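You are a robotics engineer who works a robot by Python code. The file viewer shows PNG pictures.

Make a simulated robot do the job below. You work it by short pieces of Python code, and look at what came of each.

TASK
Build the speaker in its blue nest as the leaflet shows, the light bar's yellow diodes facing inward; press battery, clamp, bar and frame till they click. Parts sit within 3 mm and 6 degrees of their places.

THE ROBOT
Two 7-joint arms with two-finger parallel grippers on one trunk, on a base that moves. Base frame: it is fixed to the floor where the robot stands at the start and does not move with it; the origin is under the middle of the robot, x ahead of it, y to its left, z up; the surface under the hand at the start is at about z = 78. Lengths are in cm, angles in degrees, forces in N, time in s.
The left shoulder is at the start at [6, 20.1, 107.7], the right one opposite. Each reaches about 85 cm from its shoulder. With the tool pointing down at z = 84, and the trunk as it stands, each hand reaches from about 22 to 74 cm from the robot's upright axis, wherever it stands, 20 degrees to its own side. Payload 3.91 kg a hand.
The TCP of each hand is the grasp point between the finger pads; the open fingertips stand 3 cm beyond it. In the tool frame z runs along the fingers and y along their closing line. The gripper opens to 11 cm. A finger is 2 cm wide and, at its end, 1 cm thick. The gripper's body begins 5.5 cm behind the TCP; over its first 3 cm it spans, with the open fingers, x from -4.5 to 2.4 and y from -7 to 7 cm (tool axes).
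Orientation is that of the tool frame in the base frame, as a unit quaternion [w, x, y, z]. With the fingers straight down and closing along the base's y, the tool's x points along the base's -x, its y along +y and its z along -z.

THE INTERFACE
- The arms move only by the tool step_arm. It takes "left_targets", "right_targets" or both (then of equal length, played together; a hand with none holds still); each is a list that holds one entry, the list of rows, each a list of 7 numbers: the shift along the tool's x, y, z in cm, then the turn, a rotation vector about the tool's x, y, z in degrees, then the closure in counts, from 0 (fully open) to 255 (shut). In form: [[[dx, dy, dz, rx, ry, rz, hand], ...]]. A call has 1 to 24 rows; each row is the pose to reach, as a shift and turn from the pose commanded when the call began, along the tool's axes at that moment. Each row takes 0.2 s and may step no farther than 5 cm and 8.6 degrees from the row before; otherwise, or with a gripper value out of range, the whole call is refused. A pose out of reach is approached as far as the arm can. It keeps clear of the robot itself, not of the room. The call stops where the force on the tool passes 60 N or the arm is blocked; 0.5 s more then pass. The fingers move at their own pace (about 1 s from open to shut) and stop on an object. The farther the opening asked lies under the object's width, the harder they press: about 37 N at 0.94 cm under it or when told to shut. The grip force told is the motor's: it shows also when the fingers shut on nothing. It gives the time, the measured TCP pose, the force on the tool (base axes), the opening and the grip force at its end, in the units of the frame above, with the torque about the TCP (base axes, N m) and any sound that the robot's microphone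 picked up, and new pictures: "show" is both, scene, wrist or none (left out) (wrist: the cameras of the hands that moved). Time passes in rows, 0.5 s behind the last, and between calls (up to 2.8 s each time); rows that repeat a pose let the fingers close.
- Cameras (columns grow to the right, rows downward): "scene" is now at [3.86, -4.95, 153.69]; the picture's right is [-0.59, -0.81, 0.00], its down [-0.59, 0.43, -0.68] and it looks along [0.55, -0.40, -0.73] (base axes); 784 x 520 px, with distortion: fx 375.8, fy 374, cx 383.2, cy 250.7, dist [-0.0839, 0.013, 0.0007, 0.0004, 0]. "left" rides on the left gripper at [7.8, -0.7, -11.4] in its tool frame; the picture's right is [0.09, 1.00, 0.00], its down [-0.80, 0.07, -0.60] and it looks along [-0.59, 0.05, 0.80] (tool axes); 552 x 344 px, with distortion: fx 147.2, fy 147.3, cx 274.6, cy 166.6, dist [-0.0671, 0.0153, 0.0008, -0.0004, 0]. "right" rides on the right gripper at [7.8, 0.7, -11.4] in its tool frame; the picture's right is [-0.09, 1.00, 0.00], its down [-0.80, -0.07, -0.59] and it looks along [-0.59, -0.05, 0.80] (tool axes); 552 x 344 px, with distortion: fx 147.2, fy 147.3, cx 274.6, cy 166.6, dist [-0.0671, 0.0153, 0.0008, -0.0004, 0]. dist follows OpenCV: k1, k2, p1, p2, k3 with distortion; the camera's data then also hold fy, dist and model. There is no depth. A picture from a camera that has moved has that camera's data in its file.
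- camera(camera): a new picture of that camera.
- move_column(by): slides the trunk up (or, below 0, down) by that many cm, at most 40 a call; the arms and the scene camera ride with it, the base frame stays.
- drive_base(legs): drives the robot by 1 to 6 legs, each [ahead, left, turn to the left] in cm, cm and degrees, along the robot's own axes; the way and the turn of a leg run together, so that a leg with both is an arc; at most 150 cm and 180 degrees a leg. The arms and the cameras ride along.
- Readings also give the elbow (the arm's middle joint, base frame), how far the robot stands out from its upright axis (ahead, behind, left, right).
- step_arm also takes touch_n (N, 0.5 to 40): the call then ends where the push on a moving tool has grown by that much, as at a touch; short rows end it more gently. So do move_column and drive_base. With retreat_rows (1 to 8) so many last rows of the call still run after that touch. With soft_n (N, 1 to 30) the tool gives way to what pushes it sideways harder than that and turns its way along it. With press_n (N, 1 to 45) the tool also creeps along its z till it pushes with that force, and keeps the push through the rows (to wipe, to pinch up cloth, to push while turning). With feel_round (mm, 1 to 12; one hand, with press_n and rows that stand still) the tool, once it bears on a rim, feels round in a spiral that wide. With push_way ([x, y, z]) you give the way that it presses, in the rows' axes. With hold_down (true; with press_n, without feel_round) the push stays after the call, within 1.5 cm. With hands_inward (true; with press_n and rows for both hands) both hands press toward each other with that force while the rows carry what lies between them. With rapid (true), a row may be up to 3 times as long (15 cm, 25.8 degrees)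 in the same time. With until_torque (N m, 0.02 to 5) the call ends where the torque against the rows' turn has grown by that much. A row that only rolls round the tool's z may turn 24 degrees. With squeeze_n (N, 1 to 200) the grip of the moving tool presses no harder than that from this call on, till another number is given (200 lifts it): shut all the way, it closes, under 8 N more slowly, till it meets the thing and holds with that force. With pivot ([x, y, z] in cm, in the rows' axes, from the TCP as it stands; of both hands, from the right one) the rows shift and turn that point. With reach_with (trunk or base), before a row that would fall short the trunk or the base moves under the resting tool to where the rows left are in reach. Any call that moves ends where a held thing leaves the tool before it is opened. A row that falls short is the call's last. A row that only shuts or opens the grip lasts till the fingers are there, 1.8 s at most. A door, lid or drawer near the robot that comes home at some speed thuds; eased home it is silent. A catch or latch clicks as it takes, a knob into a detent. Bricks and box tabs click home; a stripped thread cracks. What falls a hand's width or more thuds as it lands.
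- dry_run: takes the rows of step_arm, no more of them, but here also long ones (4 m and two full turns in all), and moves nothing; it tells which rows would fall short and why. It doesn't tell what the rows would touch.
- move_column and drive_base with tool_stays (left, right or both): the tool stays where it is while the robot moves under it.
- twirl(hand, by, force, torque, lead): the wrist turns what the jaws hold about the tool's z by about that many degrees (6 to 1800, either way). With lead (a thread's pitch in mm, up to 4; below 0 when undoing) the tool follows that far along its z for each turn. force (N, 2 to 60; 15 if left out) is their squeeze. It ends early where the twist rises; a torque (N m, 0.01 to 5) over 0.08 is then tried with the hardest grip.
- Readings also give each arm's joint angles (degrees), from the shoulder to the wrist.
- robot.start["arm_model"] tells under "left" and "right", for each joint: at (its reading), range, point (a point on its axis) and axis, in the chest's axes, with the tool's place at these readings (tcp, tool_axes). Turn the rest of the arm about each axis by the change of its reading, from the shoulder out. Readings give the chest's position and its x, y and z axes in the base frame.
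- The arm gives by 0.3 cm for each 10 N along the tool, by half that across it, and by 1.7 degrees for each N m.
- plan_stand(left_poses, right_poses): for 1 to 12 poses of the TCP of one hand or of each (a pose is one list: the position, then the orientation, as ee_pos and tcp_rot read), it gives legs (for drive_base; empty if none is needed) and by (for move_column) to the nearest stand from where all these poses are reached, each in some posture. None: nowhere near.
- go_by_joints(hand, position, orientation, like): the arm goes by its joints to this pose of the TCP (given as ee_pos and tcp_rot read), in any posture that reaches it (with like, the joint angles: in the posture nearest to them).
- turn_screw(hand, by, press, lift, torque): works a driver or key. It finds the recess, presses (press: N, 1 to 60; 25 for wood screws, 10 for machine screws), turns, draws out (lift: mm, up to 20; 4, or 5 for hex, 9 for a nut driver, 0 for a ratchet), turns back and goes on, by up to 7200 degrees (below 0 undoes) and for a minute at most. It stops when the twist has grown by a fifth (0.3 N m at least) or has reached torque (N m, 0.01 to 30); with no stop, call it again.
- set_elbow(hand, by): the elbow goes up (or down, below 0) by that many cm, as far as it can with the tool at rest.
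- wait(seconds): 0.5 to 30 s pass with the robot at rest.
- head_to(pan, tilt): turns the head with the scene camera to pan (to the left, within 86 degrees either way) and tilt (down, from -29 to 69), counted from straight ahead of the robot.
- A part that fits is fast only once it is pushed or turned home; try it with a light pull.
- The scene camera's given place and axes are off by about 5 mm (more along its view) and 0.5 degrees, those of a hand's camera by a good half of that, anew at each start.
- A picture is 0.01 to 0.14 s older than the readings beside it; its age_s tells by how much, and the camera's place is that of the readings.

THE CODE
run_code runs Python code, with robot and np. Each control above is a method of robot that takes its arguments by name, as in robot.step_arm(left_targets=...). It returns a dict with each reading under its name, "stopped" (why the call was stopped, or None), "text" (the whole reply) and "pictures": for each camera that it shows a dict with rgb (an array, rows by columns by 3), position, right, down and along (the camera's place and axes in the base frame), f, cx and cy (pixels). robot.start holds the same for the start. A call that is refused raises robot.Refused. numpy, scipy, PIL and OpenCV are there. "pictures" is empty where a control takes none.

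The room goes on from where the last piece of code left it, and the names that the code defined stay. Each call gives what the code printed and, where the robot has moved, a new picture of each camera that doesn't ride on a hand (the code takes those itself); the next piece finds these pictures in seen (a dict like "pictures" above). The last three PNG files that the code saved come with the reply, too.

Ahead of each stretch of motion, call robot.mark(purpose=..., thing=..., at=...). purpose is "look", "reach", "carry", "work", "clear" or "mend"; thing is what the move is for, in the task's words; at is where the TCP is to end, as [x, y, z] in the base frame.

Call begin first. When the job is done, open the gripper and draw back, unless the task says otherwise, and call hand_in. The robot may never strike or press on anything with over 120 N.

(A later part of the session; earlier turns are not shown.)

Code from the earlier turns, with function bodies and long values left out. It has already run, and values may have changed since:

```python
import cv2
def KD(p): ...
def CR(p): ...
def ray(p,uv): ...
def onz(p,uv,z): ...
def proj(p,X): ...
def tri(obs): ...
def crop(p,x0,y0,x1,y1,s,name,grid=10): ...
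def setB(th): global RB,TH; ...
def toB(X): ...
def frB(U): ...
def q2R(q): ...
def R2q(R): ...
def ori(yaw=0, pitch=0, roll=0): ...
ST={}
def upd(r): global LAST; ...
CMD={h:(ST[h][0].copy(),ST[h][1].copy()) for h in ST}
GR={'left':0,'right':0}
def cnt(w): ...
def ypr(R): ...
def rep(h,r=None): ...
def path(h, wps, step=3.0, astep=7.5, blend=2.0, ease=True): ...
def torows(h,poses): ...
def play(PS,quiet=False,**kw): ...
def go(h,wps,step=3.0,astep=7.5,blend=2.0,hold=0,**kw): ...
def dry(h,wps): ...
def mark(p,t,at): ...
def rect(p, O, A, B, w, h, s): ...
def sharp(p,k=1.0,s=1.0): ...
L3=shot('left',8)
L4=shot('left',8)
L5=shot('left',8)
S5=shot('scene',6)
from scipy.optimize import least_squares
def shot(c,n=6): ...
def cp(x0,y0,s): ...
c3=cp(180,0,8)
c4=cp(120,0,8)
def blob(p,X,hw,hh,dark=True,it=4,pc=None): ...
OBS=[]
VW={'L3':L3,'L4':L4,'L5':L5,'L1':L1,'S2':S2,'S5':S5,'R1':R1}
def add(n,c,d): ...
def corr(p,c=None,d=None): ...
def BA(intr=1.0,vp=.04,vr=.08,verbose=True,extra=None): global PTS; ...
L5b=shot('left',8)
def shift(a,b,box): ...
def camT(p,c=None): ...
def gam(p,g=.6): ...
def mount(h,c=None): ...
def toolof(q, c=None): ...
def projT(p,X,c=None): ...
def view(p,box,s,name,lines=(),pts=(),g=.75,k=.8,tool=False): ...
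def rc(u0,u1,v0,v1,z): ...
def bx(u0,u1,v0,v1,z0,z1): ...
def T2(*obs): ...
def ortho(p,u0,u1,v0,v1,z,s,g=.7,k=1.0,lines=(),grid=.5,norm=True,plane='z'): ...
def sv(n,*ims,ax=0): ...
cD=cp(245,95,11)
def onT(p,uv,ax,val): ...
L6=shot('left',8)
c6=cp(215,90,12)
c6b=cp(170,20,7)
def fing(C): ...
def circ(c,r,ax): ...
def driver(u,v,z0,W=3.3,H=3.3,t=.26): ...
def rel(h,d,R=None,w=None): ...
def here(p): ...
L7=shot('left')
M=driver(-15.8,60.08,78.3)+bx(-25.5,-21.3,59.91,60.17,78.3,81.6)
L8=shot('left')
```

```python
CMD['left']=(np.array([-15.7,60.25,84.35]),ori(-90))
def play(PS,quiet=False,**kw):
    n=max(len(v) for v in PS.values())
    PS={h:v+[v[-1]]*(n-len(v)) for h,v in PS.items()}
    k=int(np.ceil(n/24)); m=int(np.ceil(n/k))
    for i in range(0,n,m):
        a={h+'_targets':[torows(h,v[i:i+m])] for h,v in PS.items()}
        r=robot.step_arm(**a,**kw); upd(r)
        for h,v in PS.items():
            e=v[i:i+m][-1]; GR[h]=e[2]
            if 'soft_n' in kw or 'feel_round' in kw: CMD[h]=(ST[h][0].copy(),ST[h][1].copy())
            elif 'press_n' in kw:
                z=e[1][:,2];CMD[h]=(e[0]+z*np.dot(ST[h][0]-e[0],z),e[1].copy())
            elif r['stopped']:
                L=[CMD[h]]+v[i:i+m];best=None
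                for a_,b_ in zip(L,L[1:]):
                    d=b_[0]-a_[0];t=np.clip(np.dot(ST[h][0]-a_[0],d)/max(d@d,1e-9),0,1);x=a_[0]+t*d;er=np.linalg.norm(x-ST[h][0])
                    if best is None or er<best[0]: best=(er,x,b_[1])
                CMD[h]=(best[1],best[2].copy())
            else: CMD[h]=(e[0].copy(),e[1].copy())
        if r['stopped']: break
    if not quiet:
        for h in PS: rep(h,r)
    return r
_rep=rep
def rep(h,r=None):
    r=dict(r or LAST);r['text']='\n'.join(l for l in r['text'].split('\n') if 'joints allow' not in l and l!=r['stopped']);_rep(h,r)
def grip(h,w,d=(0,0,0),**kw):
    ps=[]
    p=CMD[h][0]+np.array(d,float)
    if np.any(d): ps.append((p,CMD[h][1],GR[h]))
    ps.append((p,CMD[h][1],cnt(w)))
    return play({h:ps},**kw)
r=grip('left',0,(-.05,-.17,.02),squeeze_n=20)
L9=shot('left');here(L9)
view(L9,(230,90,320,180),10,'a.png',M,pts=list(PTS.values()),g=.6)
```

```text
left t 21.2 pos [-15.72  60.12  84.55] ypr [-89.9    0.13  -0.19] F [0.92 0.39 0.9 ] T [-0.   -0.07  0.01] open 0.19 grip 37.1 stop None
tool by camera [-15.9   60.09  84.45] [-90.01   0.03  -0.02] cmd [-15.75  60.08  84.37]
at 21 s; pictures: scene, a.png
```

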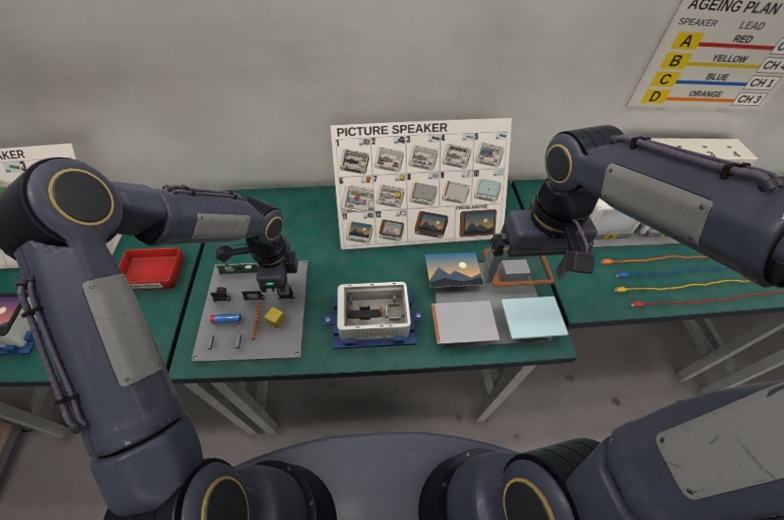

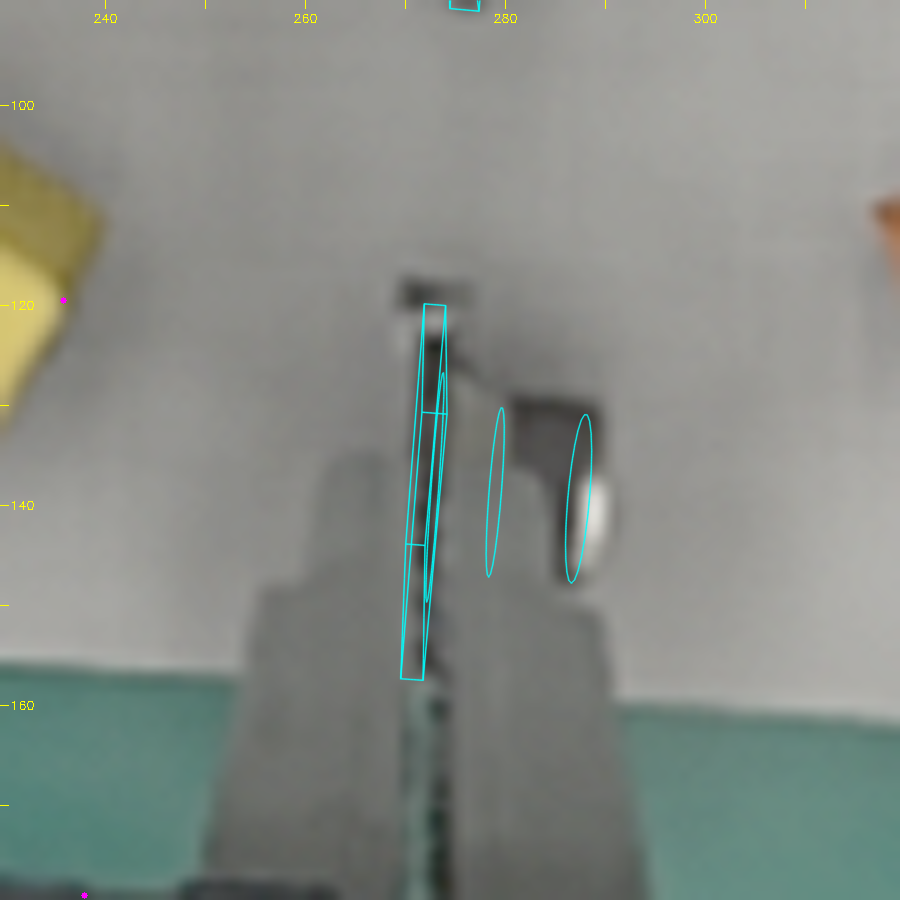

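```python
mark('carry','first speaker driver',[8.5,49.9,87.2])
r=go('left',[rel('left',[0,0,.8])],step=.4)
L10=shot('left');here(L10)
def side(name,ps,box,s,g=.6):
    x0,y0,x1,y1=box
    sv(name,*[cv2.resize(gam(sharp(p,.8),g)['rgb'][y0:y1,x0:x1],None,fx=s,fy=s,interpolation=cv2.INTER_CUBIC) for p in ps],ax=1)
side('a.png',[L9,L10],(245,105,305,180),12)
print(shift(L9,L10,(277,126,293,148)))
```

```text
left t 21.9 pos [-15.78  60.12  85.18] ypr [-89.9    0.32  -0.06] F [ 2.47  0.08 -0.4 ] T [-0.   -0.07  0.01] open 0.2 grip 18.7 stop None
tool by camera [-15.78  60.03  85.  ] [-89.86   0.06   0.12] cmd [-15.75  60.08  85.17]
[0.16 0.05]
at 22 s; pictures: scene, a.png
```

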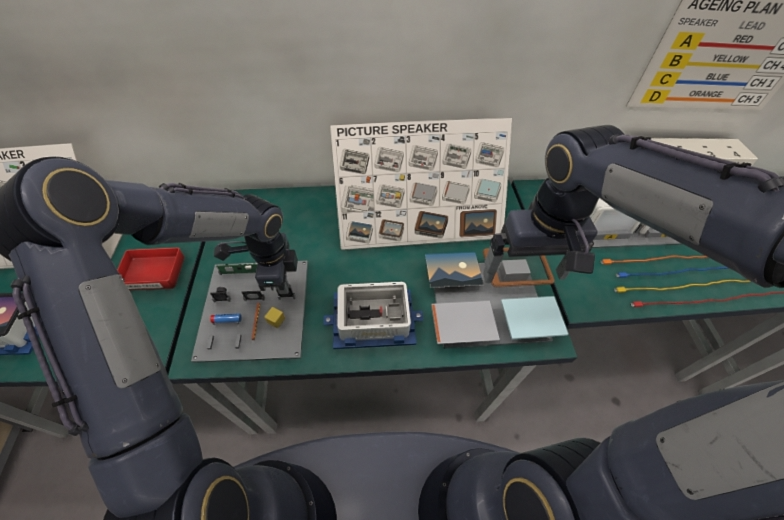

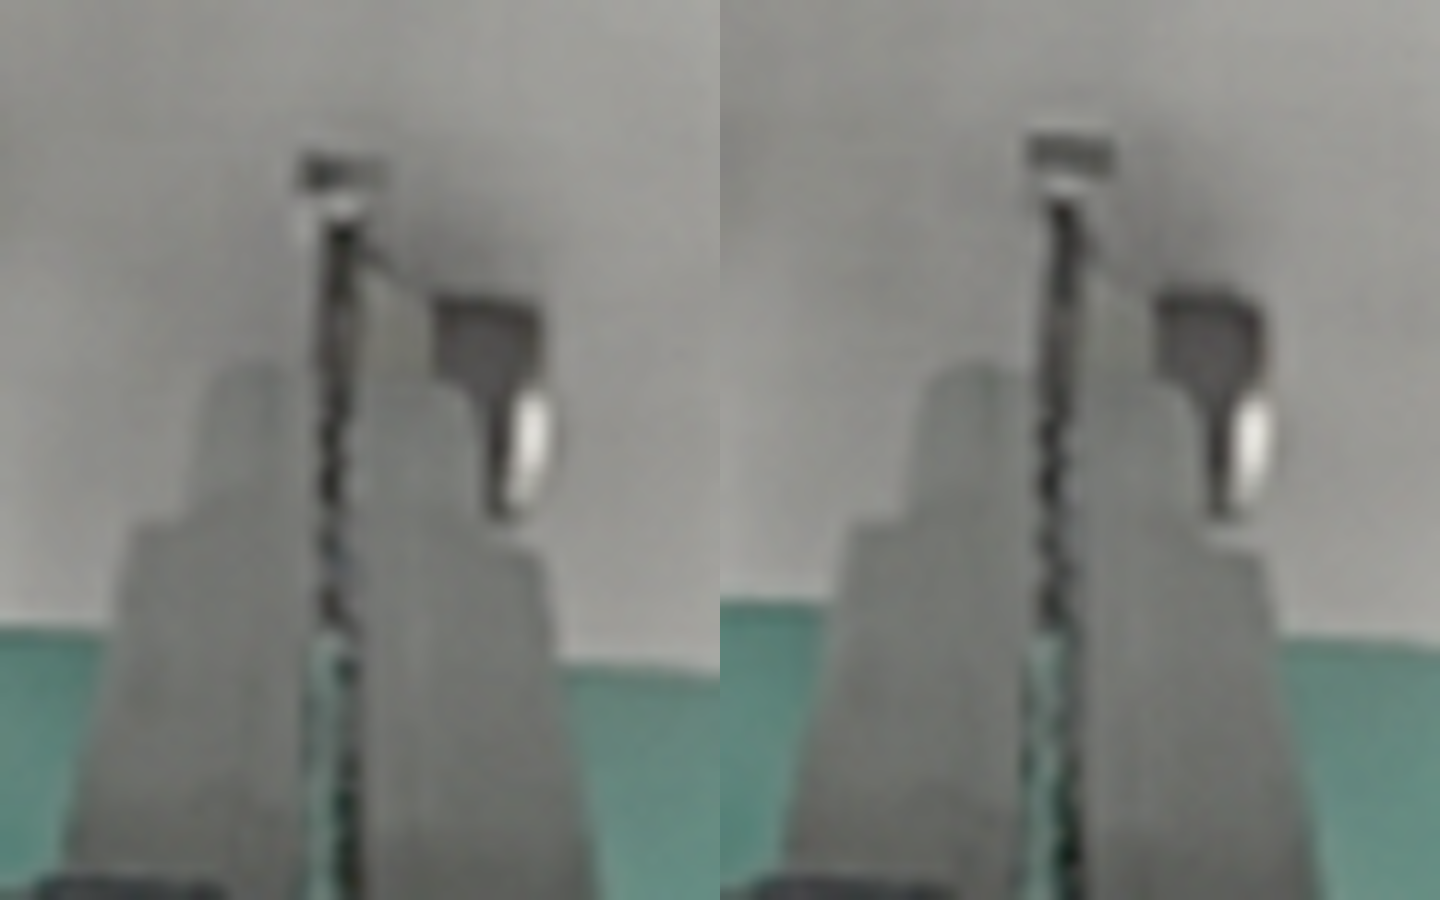

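```python
ps=path('left',[rel('left',[.05,0,1.3])],step=.65)
sav=CMD['left'];CMD['left']=(ps[-1][0],ps[-1][1])
ps+=path('left',[([-15.5,60.0,90.5],),([-8,57,92.3],),([8.55,50.4,92.3],),([8.55,50.3,89.9],)],step=2.2,blend=2.5);CMD['left']=sav
r=play({'left':ps+[ps[-1]]})
L11=shot('left',8);here(L11);S11=shot('scene')
view(L11,(230,10,420,185),7,'a.png',pts=list(PTS.values()),g=.6)
side('b.png',[L10,L11],(245,105,305,180),12)
```

```text
left t 26.3 pos [ 8.8  50.41 89.93] ypr [-89.9    0.06  -0.1 ] F [-0.92  0.37 -0.1 ] T [-0.03  0.01  0.  ] open 0.2 grip 19.2 stop None
tool by camera [ 8.66 50.4  89.86] [-89.96  -0.06   0.08] cmd [ 8.55 50.3  89.9 ]
at 26 s; pictures: scene, a.png, b.png
```

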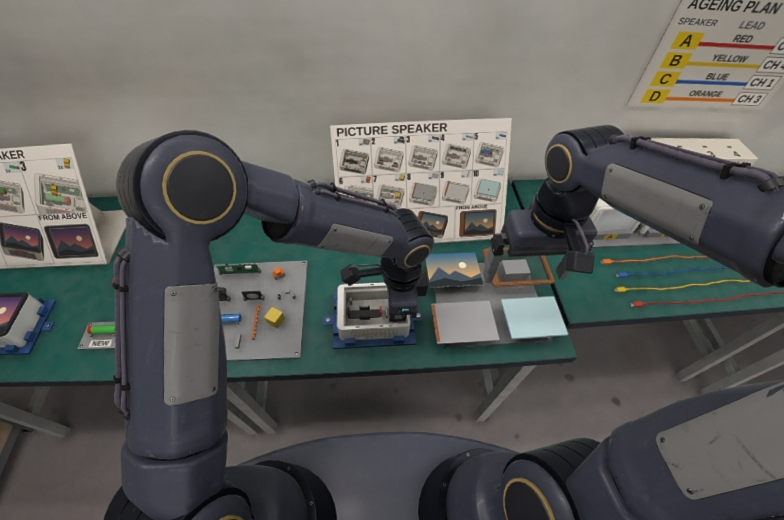

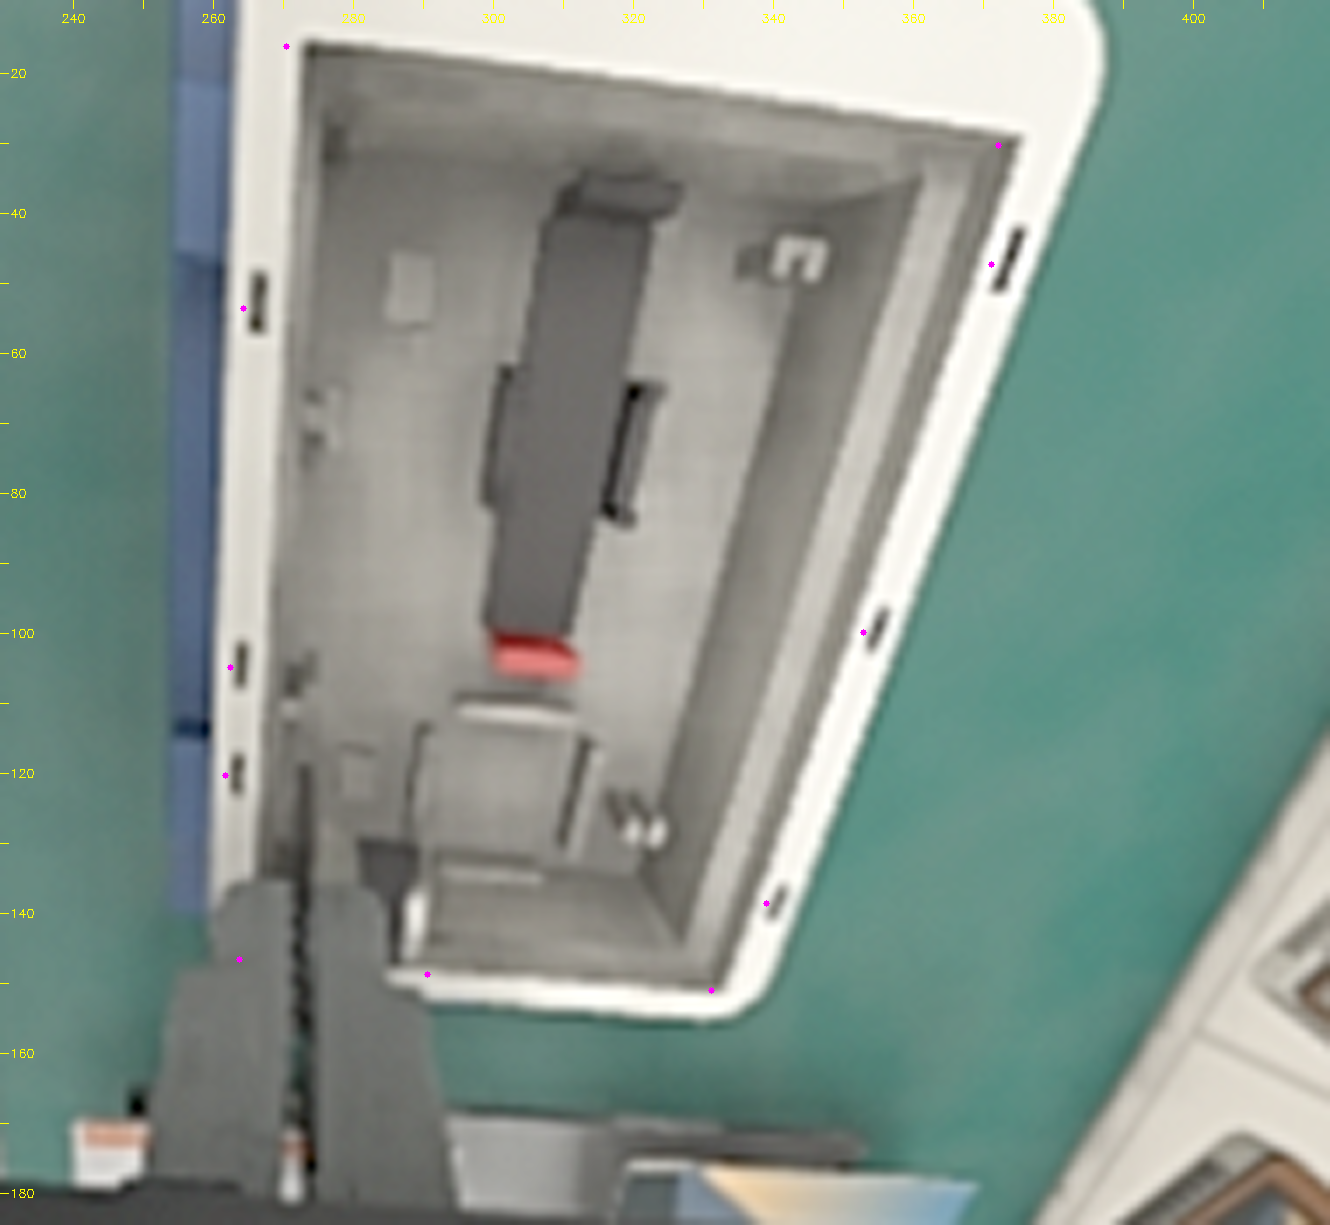

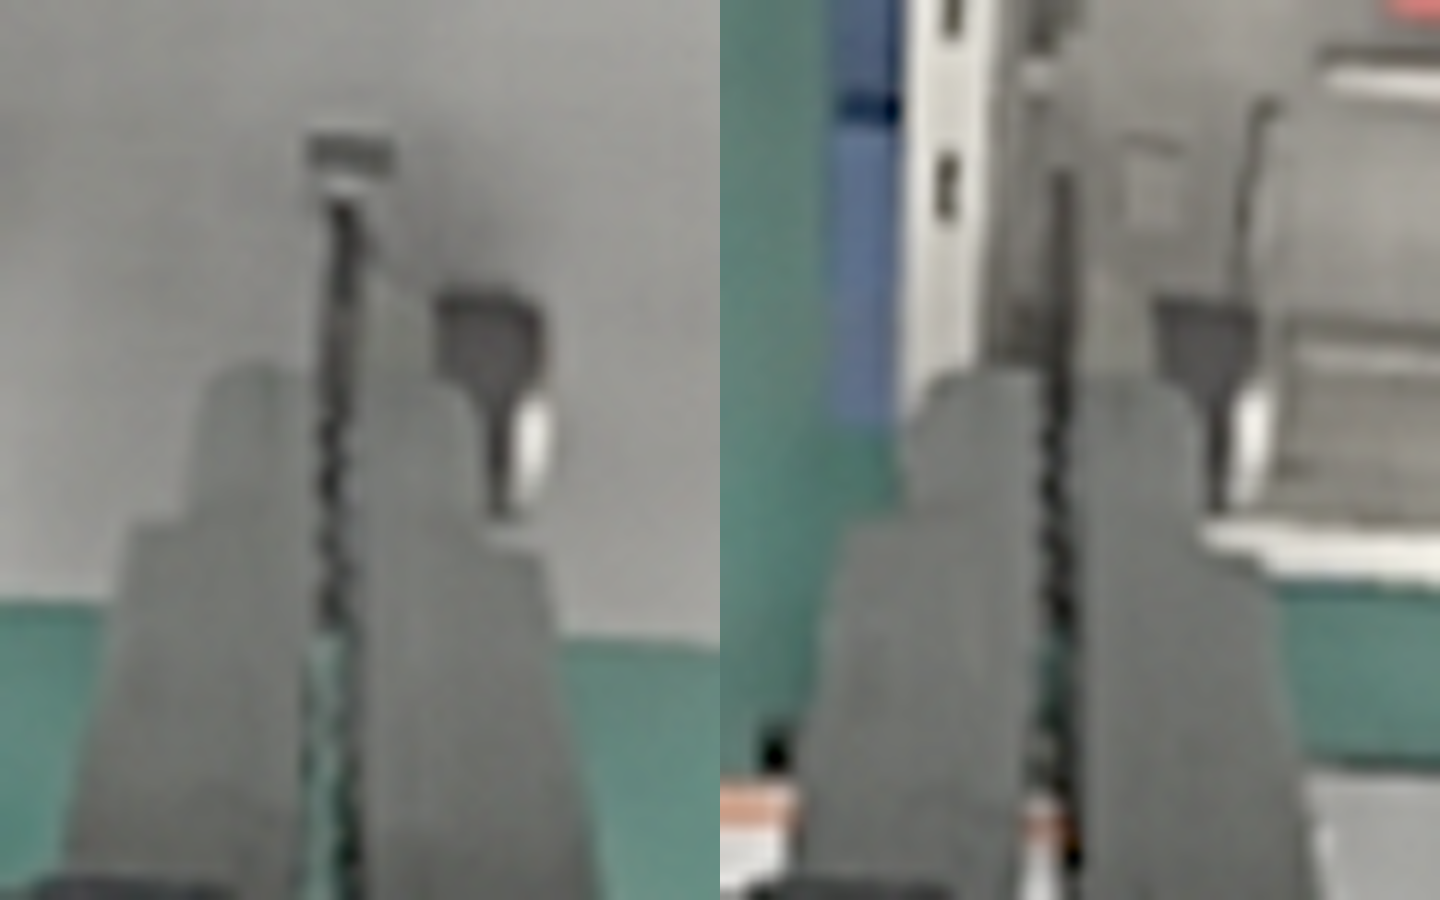

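```python
c11=cp(230,10,7);VW['L11']=L11
for k,uv in {'f1':(258,302),'f2':(241,665),'f3':(236,774),'b1':(1009,259),'b2':(877,629),'b3':(777,902)}.items():
    q=corr(L11);b=blob(L11,toB(onz(q,c11(*uv),84.08)),.6,.28,pc=q);OBS.append(('L11',k,b));print(k,b-c11(*uv))
add('L11',c11,{'iFL':(302,41),'iBL':(1025,134),'iBR':(721,991)})
for k,a,b,c in [('red',(637,801),(647,663),(537,661)),('padL',(980,637),(1019,474),(410,287)),('fenL',(568,797),(596,663),(517,713)),('pRf',(453,949),(486,828),(632,831)),('pRb',(453,980),(489,861),(657,833)),('pLf',(994,993),(1063,866),(782,256)),('pLb',(992,1021),(1060,897),(815,260))]:
    add('L3',c3,{k:a});add('L4',c4,{k:b});add('L11',c11,{k:c})
BA(vp=.08,vr=.1,extra=fing);print();print(mount('left')[0]);here(L11)
sv('a.png',*[ortho(p,-3,11.5,48.6,52.1,81.95,110) for p in (L3,L4,L11)])
```

```text
f1 [0.04 0.29]
f2 [ 0.07 -0.09]
f3 [0.2  0.02]
b1 [0.01 0.22]
b2 [0.1 0.1]
b3 [0.07 0.17]
cost 84.82019687713272 172
left [0.177, 0.215, -0.02, -0.157, -0.014, 0.204, 0.002, -0.784, -0.281, -0.0, 0.0] sd [0.04 0.11 0.15 0.17 0.12 0.13]
right [-0.176, 0.05, 0.238, -0.1, 0.034, -0.327, 0.002, 0.247, -0.259, -0.002, 0.0] sd [0.18 0.16 0.2  0.21 0.2  0.19]
scene [0.069, -0.055, -0.056, -0.025, 0.287, -0.213, -0.0, -0.071, -0.043, 0.0, 0.0] sd [0.25 0.27 0.37 0.21 0.21 0.17]
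L1 [-0.01 -0.05 -0.01  0.04 -0.03  0.02] rms 0.21
L11 [-0.09 -0.01  0.03 -0.01 -0.04 -0.04] rms 0.15
L3 [-0.   -0.01  0.06 -0.02  0.01  0.02] rms 0.13
L4 [ 0.08  0.04 -0.11  0.01  0.03  0.01] rms 0.1
L5 [ 0.06  0.09  0.02 -0.03  0.05 -0.02] rms 0.15
L6 [ 0.02  0.07  0.05 -0.03  0.01  0.03] rms 0.17
R1 [-0.03  0.01  0.03 -0.02  0.01 -0.04] rms 0.3
S2 [-0.   -0.    0.   -0.    0.01  0.  ] rms 0.13
S5 [ 0.01 -0.   -0.    0.    0.01 -0.02] rms 0.12
b1 [-1.04 59.15 84.18]; b2 [ 3.77 59.17 84.18]; b3 [ 8.59 59.19 84.19]; cBR [-11.88  70.57  78.47]; cFL [-34.71  45.38  78.55]; cFR [-11.69  45.55  78.34]; f1 [ 0.51 49.1  84.18]; f2 [ 5.31 49.12 84.19]; f3 [ 7.09 49.13 84.18]; fenL [ 6.76 54.57 80.2 ]; fo1 [-17.18  52.32  81.38]; fo2 [-19.62  53.76  81.19]; fo3 [-18.16  56.25  81.25]; fo4 [-15.66  54.78  81.29]; iBL [-2.27 58.7  84.19]; iBR [10.53 58.74 84.18]; iFL [-2.22 49.48 84.18]; iFR [10.62 49.53 84.18]; lbB [-22.16  58.66  79.31]; lbF [-22.18  49.73  78.93]; pLb [-1.02 57.66 81.17]; pLf [-1.03 57.19 80.95]; pRb [ 8.56 57.68 81.26]; pRf [ 8.58 57.17 81.16]; padL [-0.08 51.45 79.84]; red [ 5.49 54.53 81.2 ]; sL [-6.26 54.06 78.45]; sR [13.83 54.15 78.5 ]; tBR [-12.65  69.76  78.53]; tFL [-33.84  46.13  78.7 ]; tFR [-12.55  46.34  78.43]; tab1 [-7.25 52.9  77.99]; tab2 [-7.26 55.26 78.19]; 
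[  7.66  -0.49 -11.54]
tool by camera [ 8.68 50.31 89.83] [-89.96  -0.04   0.13] cmd [ 8.55 50.3  89.9 ]
at 26 s; pictures: a.png
```

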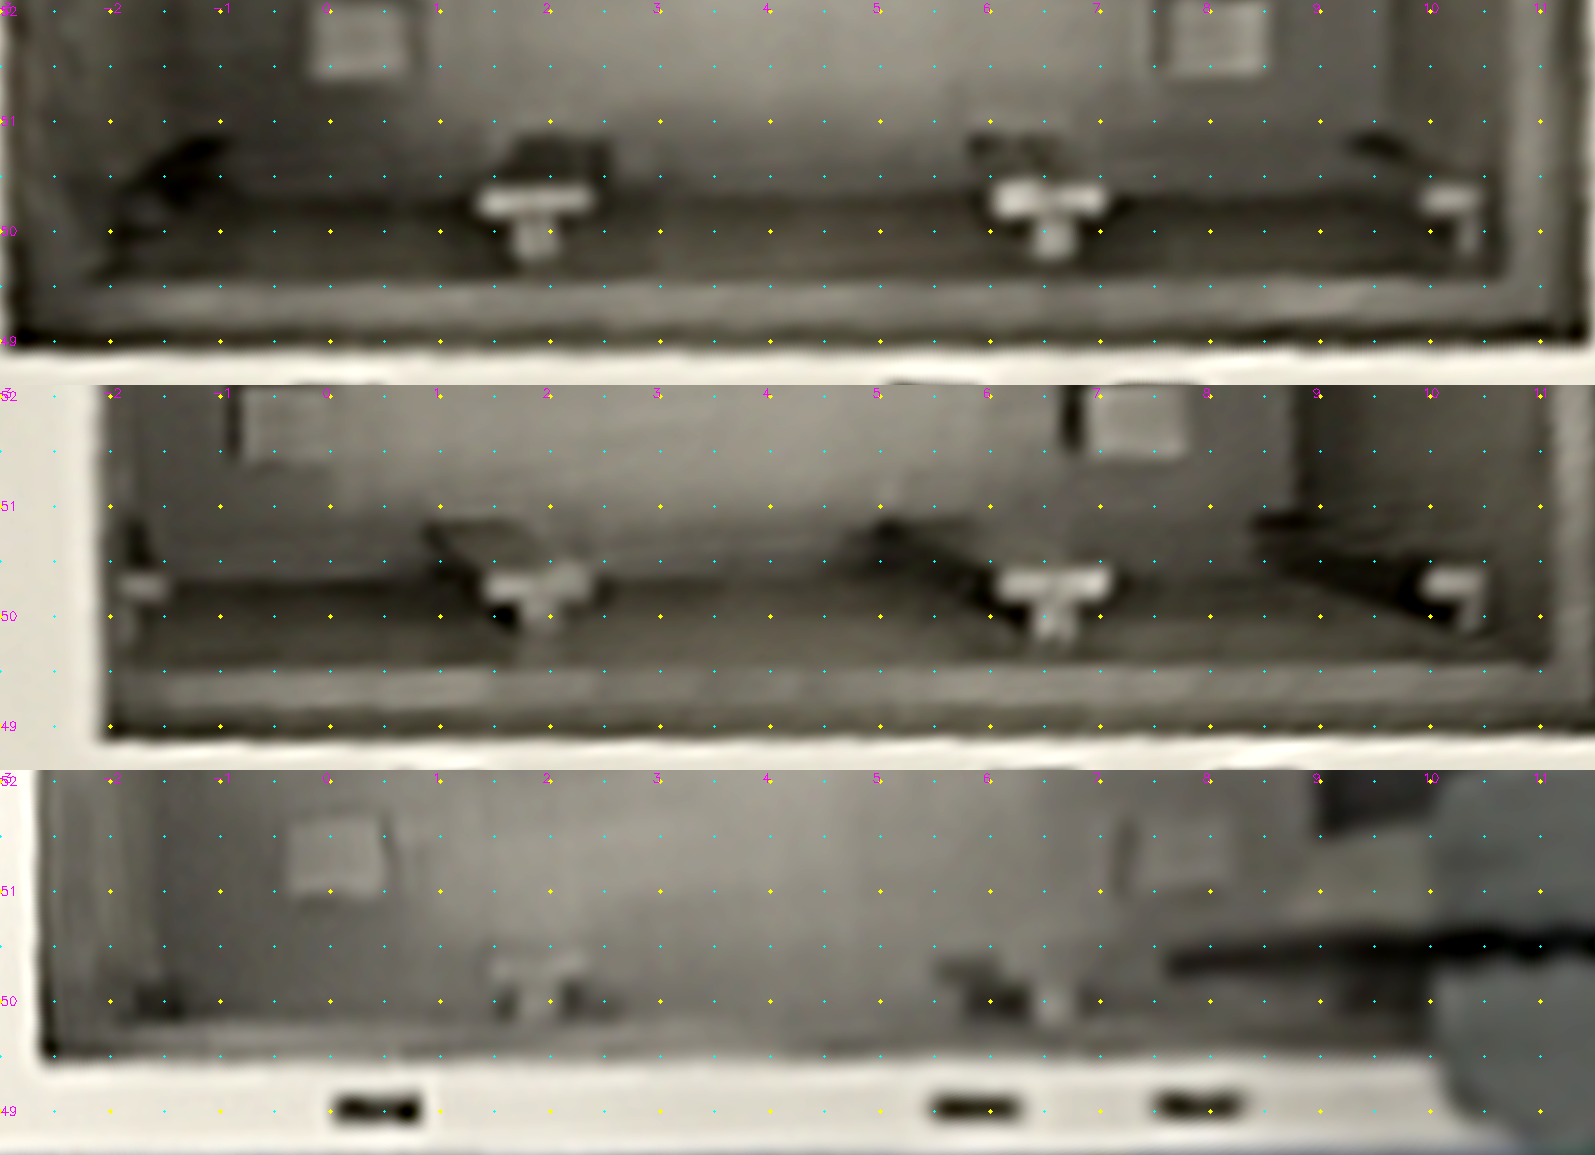

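```python
SL=['f1','f2','f3','b1','b2','b3']
def loc(p,keys=SL,extra=(),show=True):
    p['d']=np.zeros(6)
    for it in range(3):
        q=corr(p);ob=[]
        for k in keys:
            uv=proj(q,frB(PTS[k]))
            if not(4<uv[0]<548 and 4<uv[1]<172): continue
            b=blob(p,PTS[k],.6,.26,pc=q)
            if b is not None and np.linalg.norm(b-uv)<(4 if it==0 else 1.0): ob.append((k,PTS[k],b))
        ob+=[('x',np.array(X),np.array(uv)) for X,uv in extra]
        X=np.array([o[1] for o in ob]);U=np.array([o[2] for o in ob])
        f=lambda d:np.r_[((proj(corr(p,d=d),frB(X))-U)/.15).ravel(),d/np.array([.12]*3+[.1]*3)]
        s=least_squares(f,p['d'],loss='soft_l1',f_scale=1.5);p['d']=s.x
    if show: print('loc',[o[0] for o in ob],'res',np.abs(s.fun[:-6]*.15).max().round(2),'d',s.x)
    return here(p)
print(onT(L11,[c11(304,762)],2,6.05),onT(L11,[c11(375,842)],2,4.9),onT(L11,[c11(301,1035)],2,2.75))
t,R=loc(L11)
print(t+R@onT(L11,[c11(304,762)],2,6.05)[0])
view(L11,(255,108,300,165),18,'a.png',bx(-1.65,1.65,-.12,.12,2.75,6.05)+[circ([0,.95,4.4],1,1),circ([0,1.95,4.4],1,1)],tool=True,g=.6)
```

```text
[[ 1.74 -0.04  6.05]] [[0.86 1.24 4.9 ]] [[-1.71  0.2   2.75]]
loc ['f1', 'f2', 'f3', 'b1', 'b2', 'b3'] res 0.13 d [-0.1  -0.    0.03  0.02 -0.01 -0.02]
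tool by camera [ 8.68 50.3  89.84] [-89.95  -0.07   0.1 ] cmd [ 8.55 50.3  89.9 ]
[ 6.93 50.25 83.79]
at 26 s; pictures: a.png
```

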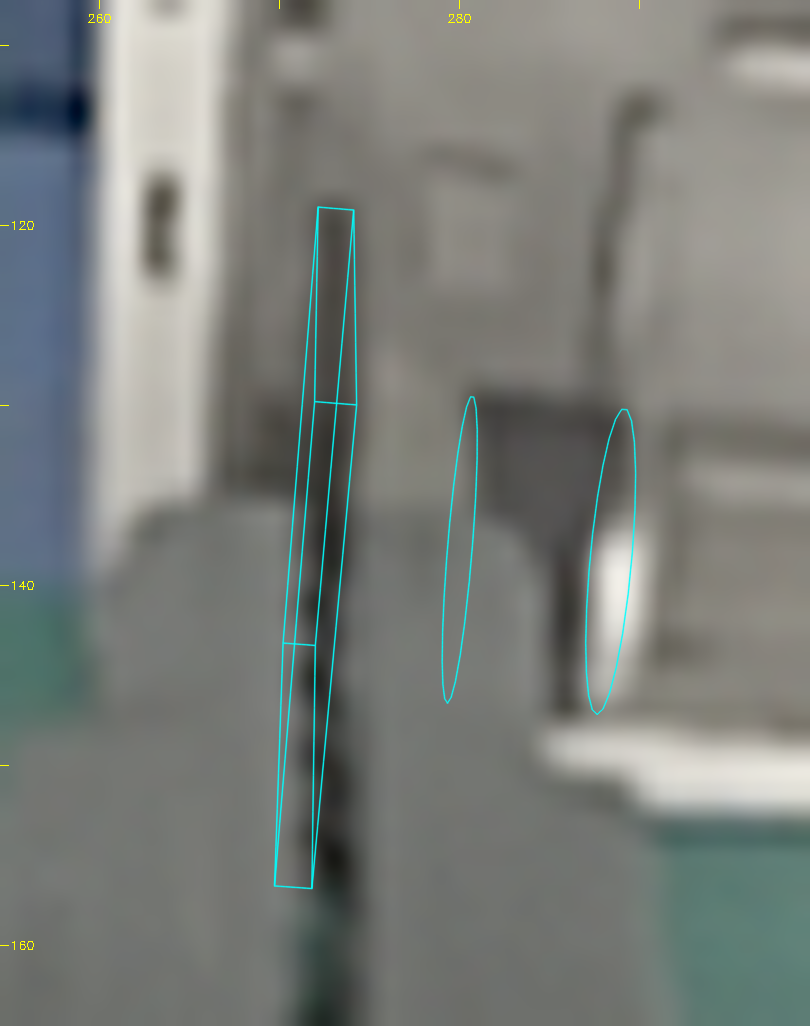

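```python
def Tm(u): return [rc(u-.2,u+.2,49.8,50.2,82.0),rc(u-.52,u+.52,50.2,50.42,82.0)]
CASE=Tm(1.87)+Tm(6.57)+[rc(-2.23,10.58,49.5,58.72,84.18)]
def servo(h,t,tg,**kw):
    return go(h,[rel(h,np.array(tg)-t)],**kw)
r=servo('left',t,[8.55,50.02,88.35],step=.5)
L12=shot('left');t,R=loc(L12)
view(L12,(250,50,310,165),10,'a.png',CASE,g=.6)
```

```text
left t 27.6 pos [ 8.6  50.09 88.43] ypr [-89.9  -0.    0. ] F [ 0.54  0.77 -0.8 ] T [ 0.03 -0.02  0.04] open 0.2 grip 19.2 stop None
loc ['f1', 'f2', 'f3', 'b1', 'b2', 'b3'] res 0.19 d [-0.06 -0.06  0.05 -0.01 -0.03  0.04]
tool by camera [ 8.54 50.01 88.37] [-90.02  -0.14   0.03] cmd [ 8.42 50.02 88.41]
at 28 s; pictures: scene, a.png
```

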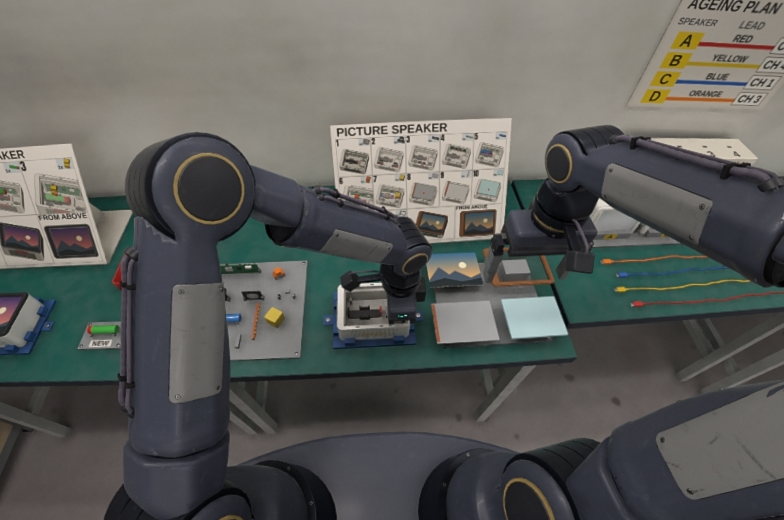

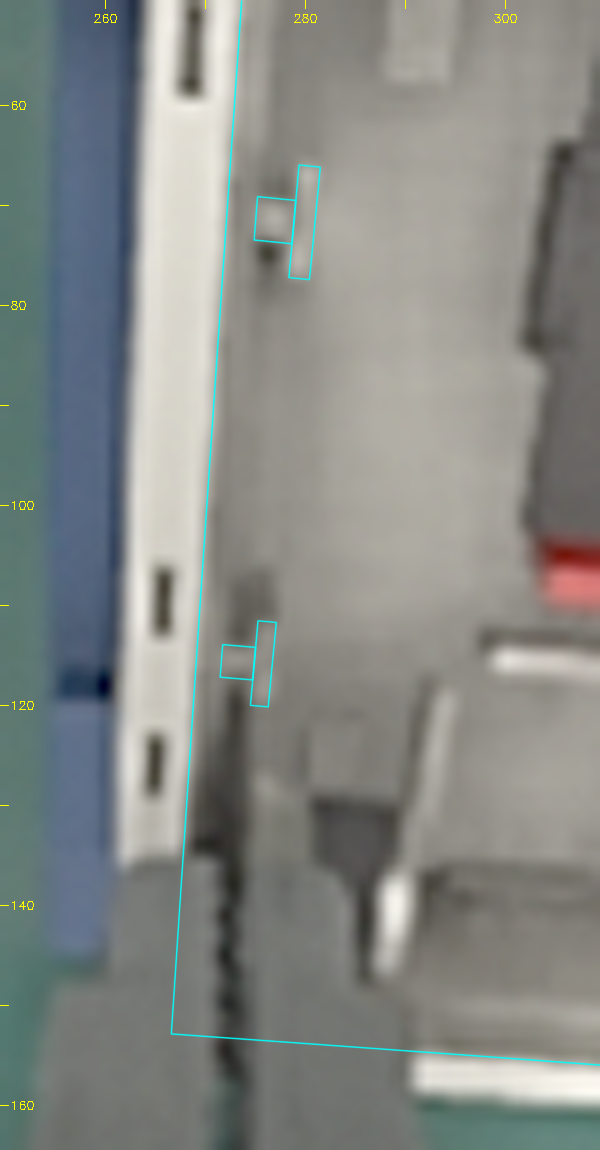

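```python
r=go('left',[rel('left',[0,0,-1.3])],step=.12,touch_n=2)
L13=shot('left');t,R=loc(L13)
view(L13,(250,50,310,165),10,'a.png',CASE,g=.6);print(shift(L12,L13,(277,128,292,146)))
```

```text
left t 30.8 pos [ 8.56 50.07 87.29] ypr [-89.9    0.06  -0.1 ] F [ 0.29 -0.42  0.9 ] T [-0.02 -0.01 -0.01] open 0.2 grip 18.9 stop stopped in row 12 (left hand): the force on the tool changed by as much as was asked; the commanded pose now lies on the row's line, as far along as the tool got
loc ['f1', 'f2', 'b1', 'b2', 'b3'] res 0.27 d [ 0.    0.06  0.09 -0.01  0.06 -0.01]
tool by camera [ 8.5  50.04 87.13] [-89.8   -0.11  -0.05] cmd [ 8.42 50.02 87.29]
[-0.05 -0.2 ]
at 31 s; pictures: scene, a.png
```

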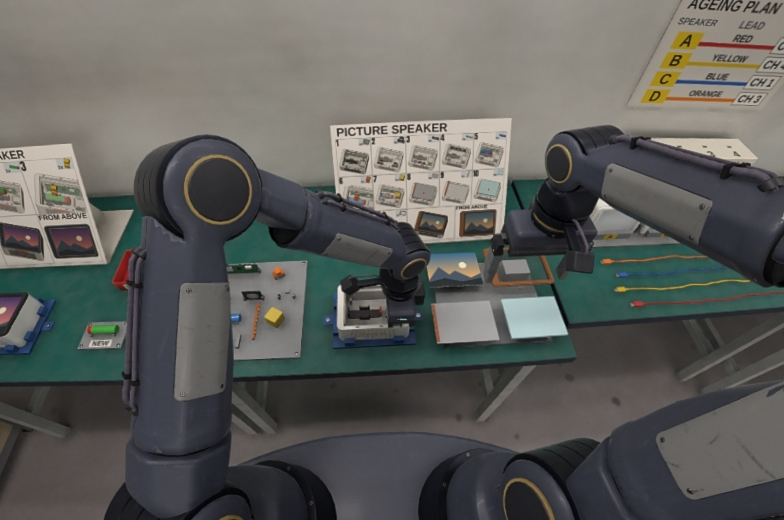

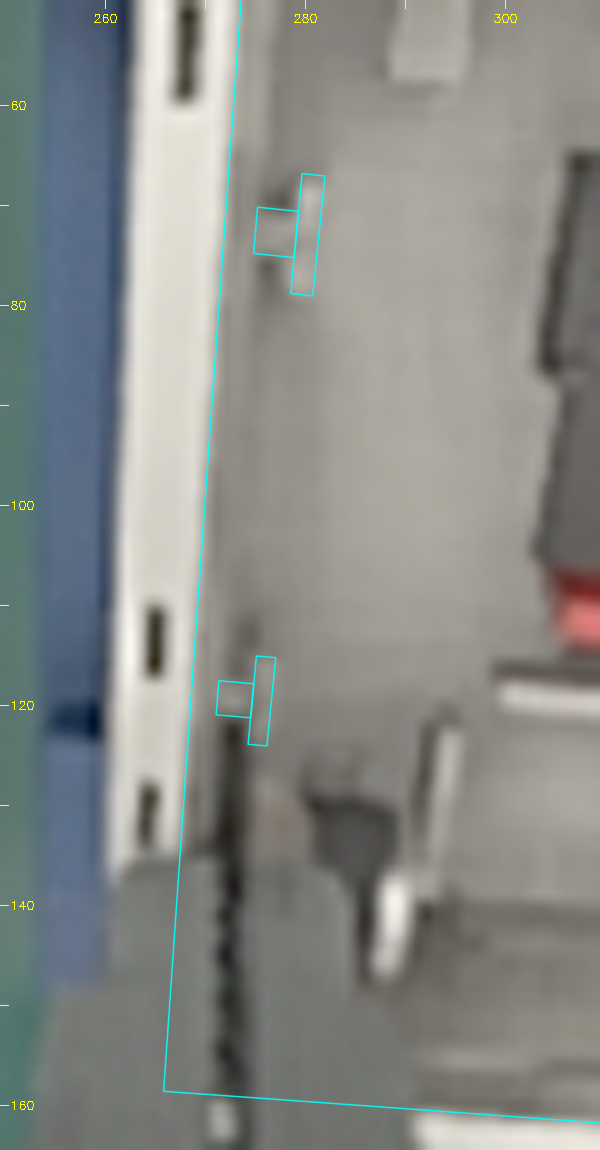

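```python
mark('clear','first speaker driver',[8.45,50,87.4])
r=play({'left':[(CMD['left'][0]+[0,0,.1],CMD['left'][1],cnt(.9))]*2})
L14=shot('left');t,R=loc(L14)
view(L14,(250,90,320,165),14,'a.png',driver(8.52,50.0,79.2),g=.6);view(L14,(250,90,320,165),14,'b.png',g=.6)
```

```text
left t 31.5 pos [ 8.5  50.   87.33] ypr [-89.9  -0.    0. ] F [-0.53  0.21  0.5 ] T [-0.01  0.02  0.03] open 0.82 grip 0.1 stop None
loc ['f1', 'f2', 'b1', 'b2', 'b3'] res 0.2 d [ 0.04  0.01 -0.    0.03  0.15 -0.19]
tool by camera [ 8.47 50.06 87.27] [-89.72  -0.06   0.07] cmd [ 8.42 50.02 87.39]
at 32 s; pictures: scene, a.png, b.png
```

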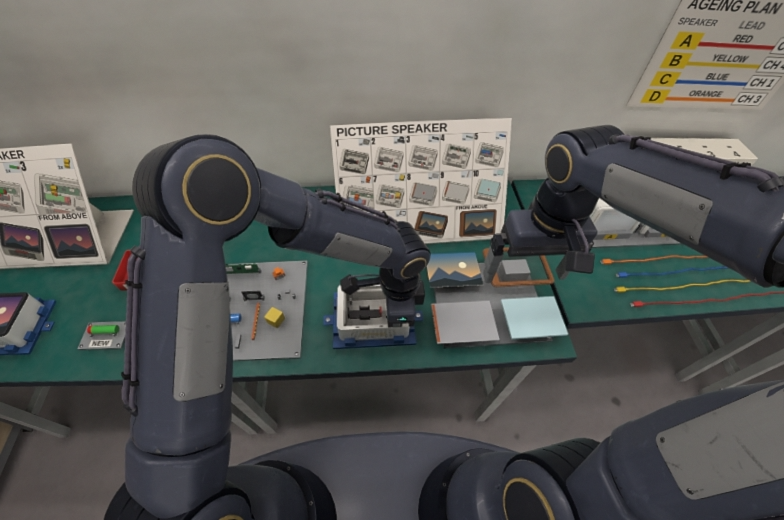

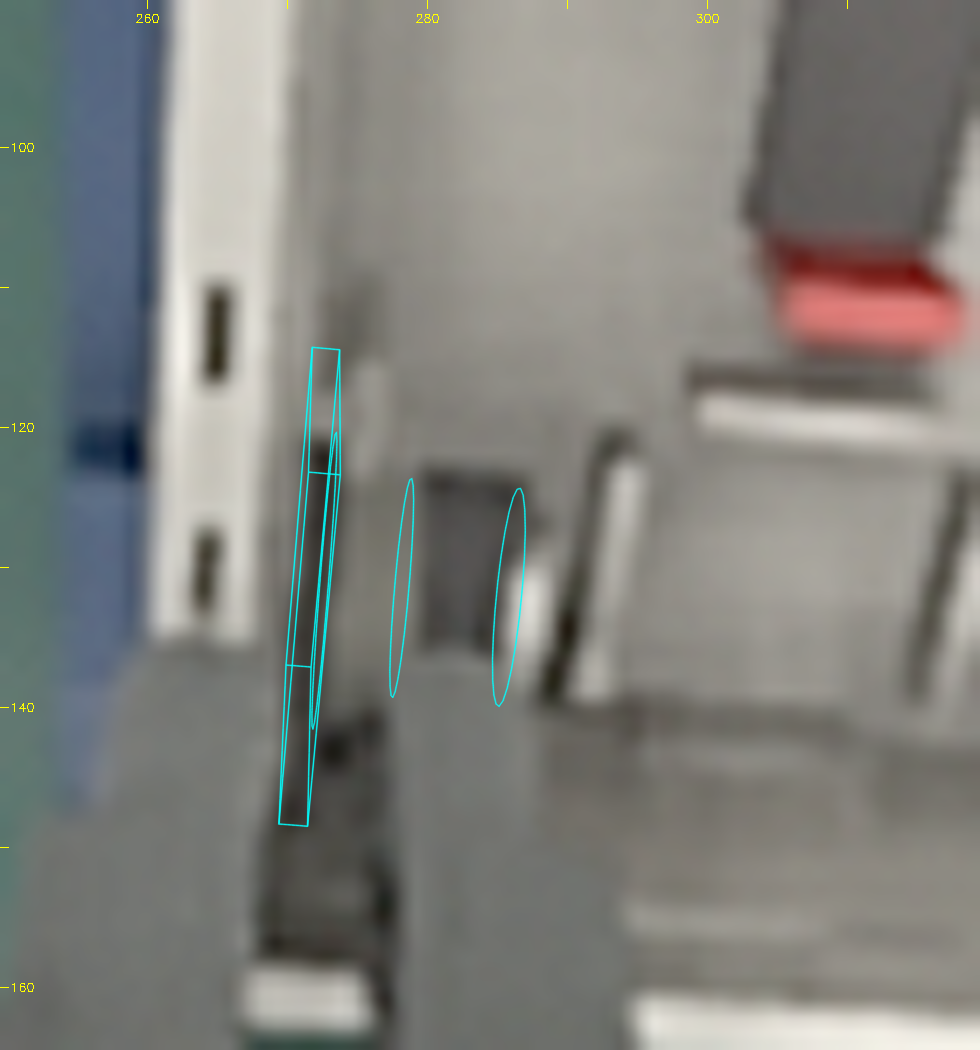

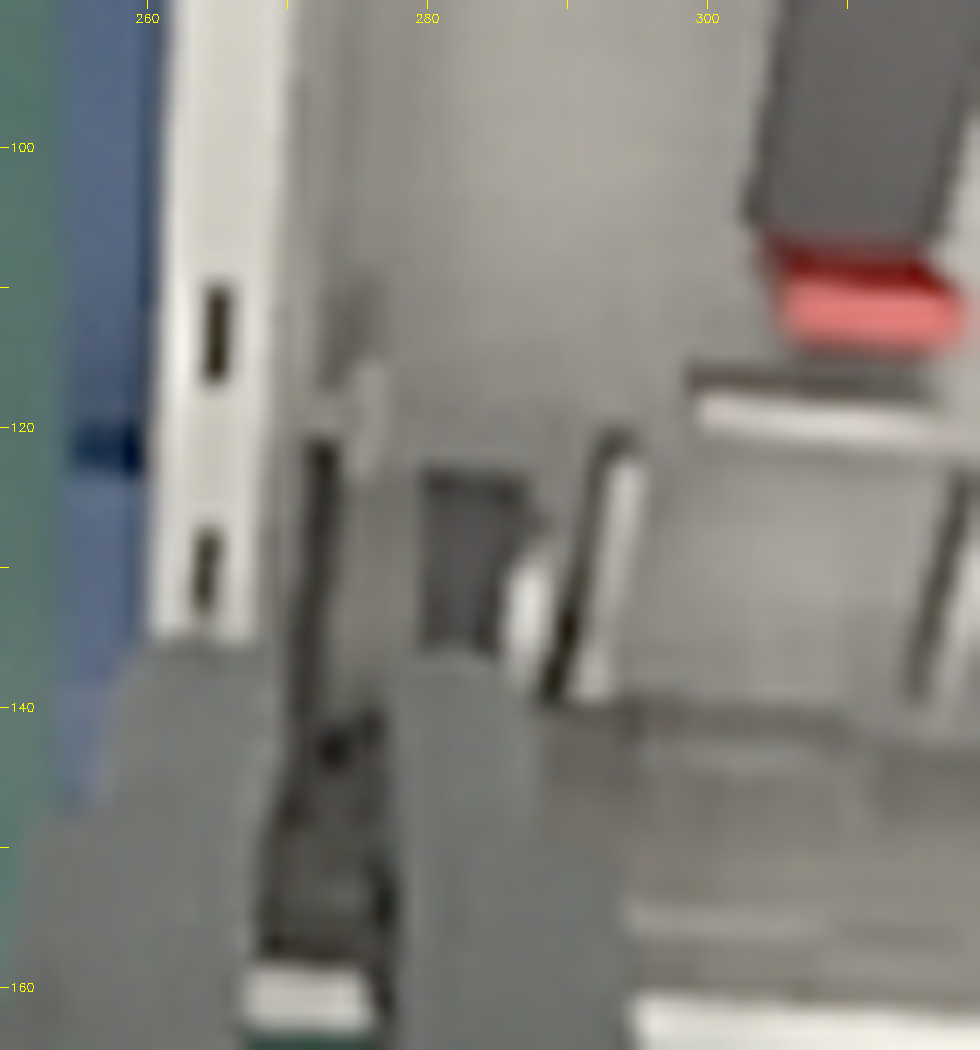

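```python
mark('reach','second speaker driver',[-30.9,60.1,84.4])
r=go('left',[rel('left',[-1,0,2.2]),([-12,55,90],),([-30.85,60.12,87.5],),([-30.85,60.12,85.3],)],step=4,blend=3,hold=1)
L15=shot('left');t,R=here(L15);S15=shot('scene')
M=driver(-30.92,60.06,78.4)+bx(-25.47,-21.27,59.95,60.2,78.4,81.7)
L5b['d']=L5['d']
view(L15,(190,60,390,190),8,'a.png',M,g=.6);view(L5b,(245,95,395,140),11,'b.png',M,g=.5);view(S15,(330,275,420,345),10,'c.png',driver(8.52,50.0,79.1))
```

```text
left t 34.7 pos [-30.75  60.06  85.43] ypr [-89.9    0.06  -0.1 ] F [-0.67  0.04  0.4 ] T [0.01 0.02 0.  ] open 0.82 grip 0.2 stop None
tool by camera [-30.71  60.12  85.16] [-89.96   0.01   0.14] cmd [-30.85  60.12  85.3 ]
at 35 s; pictures: scene, a.png, b.png, c.png
```

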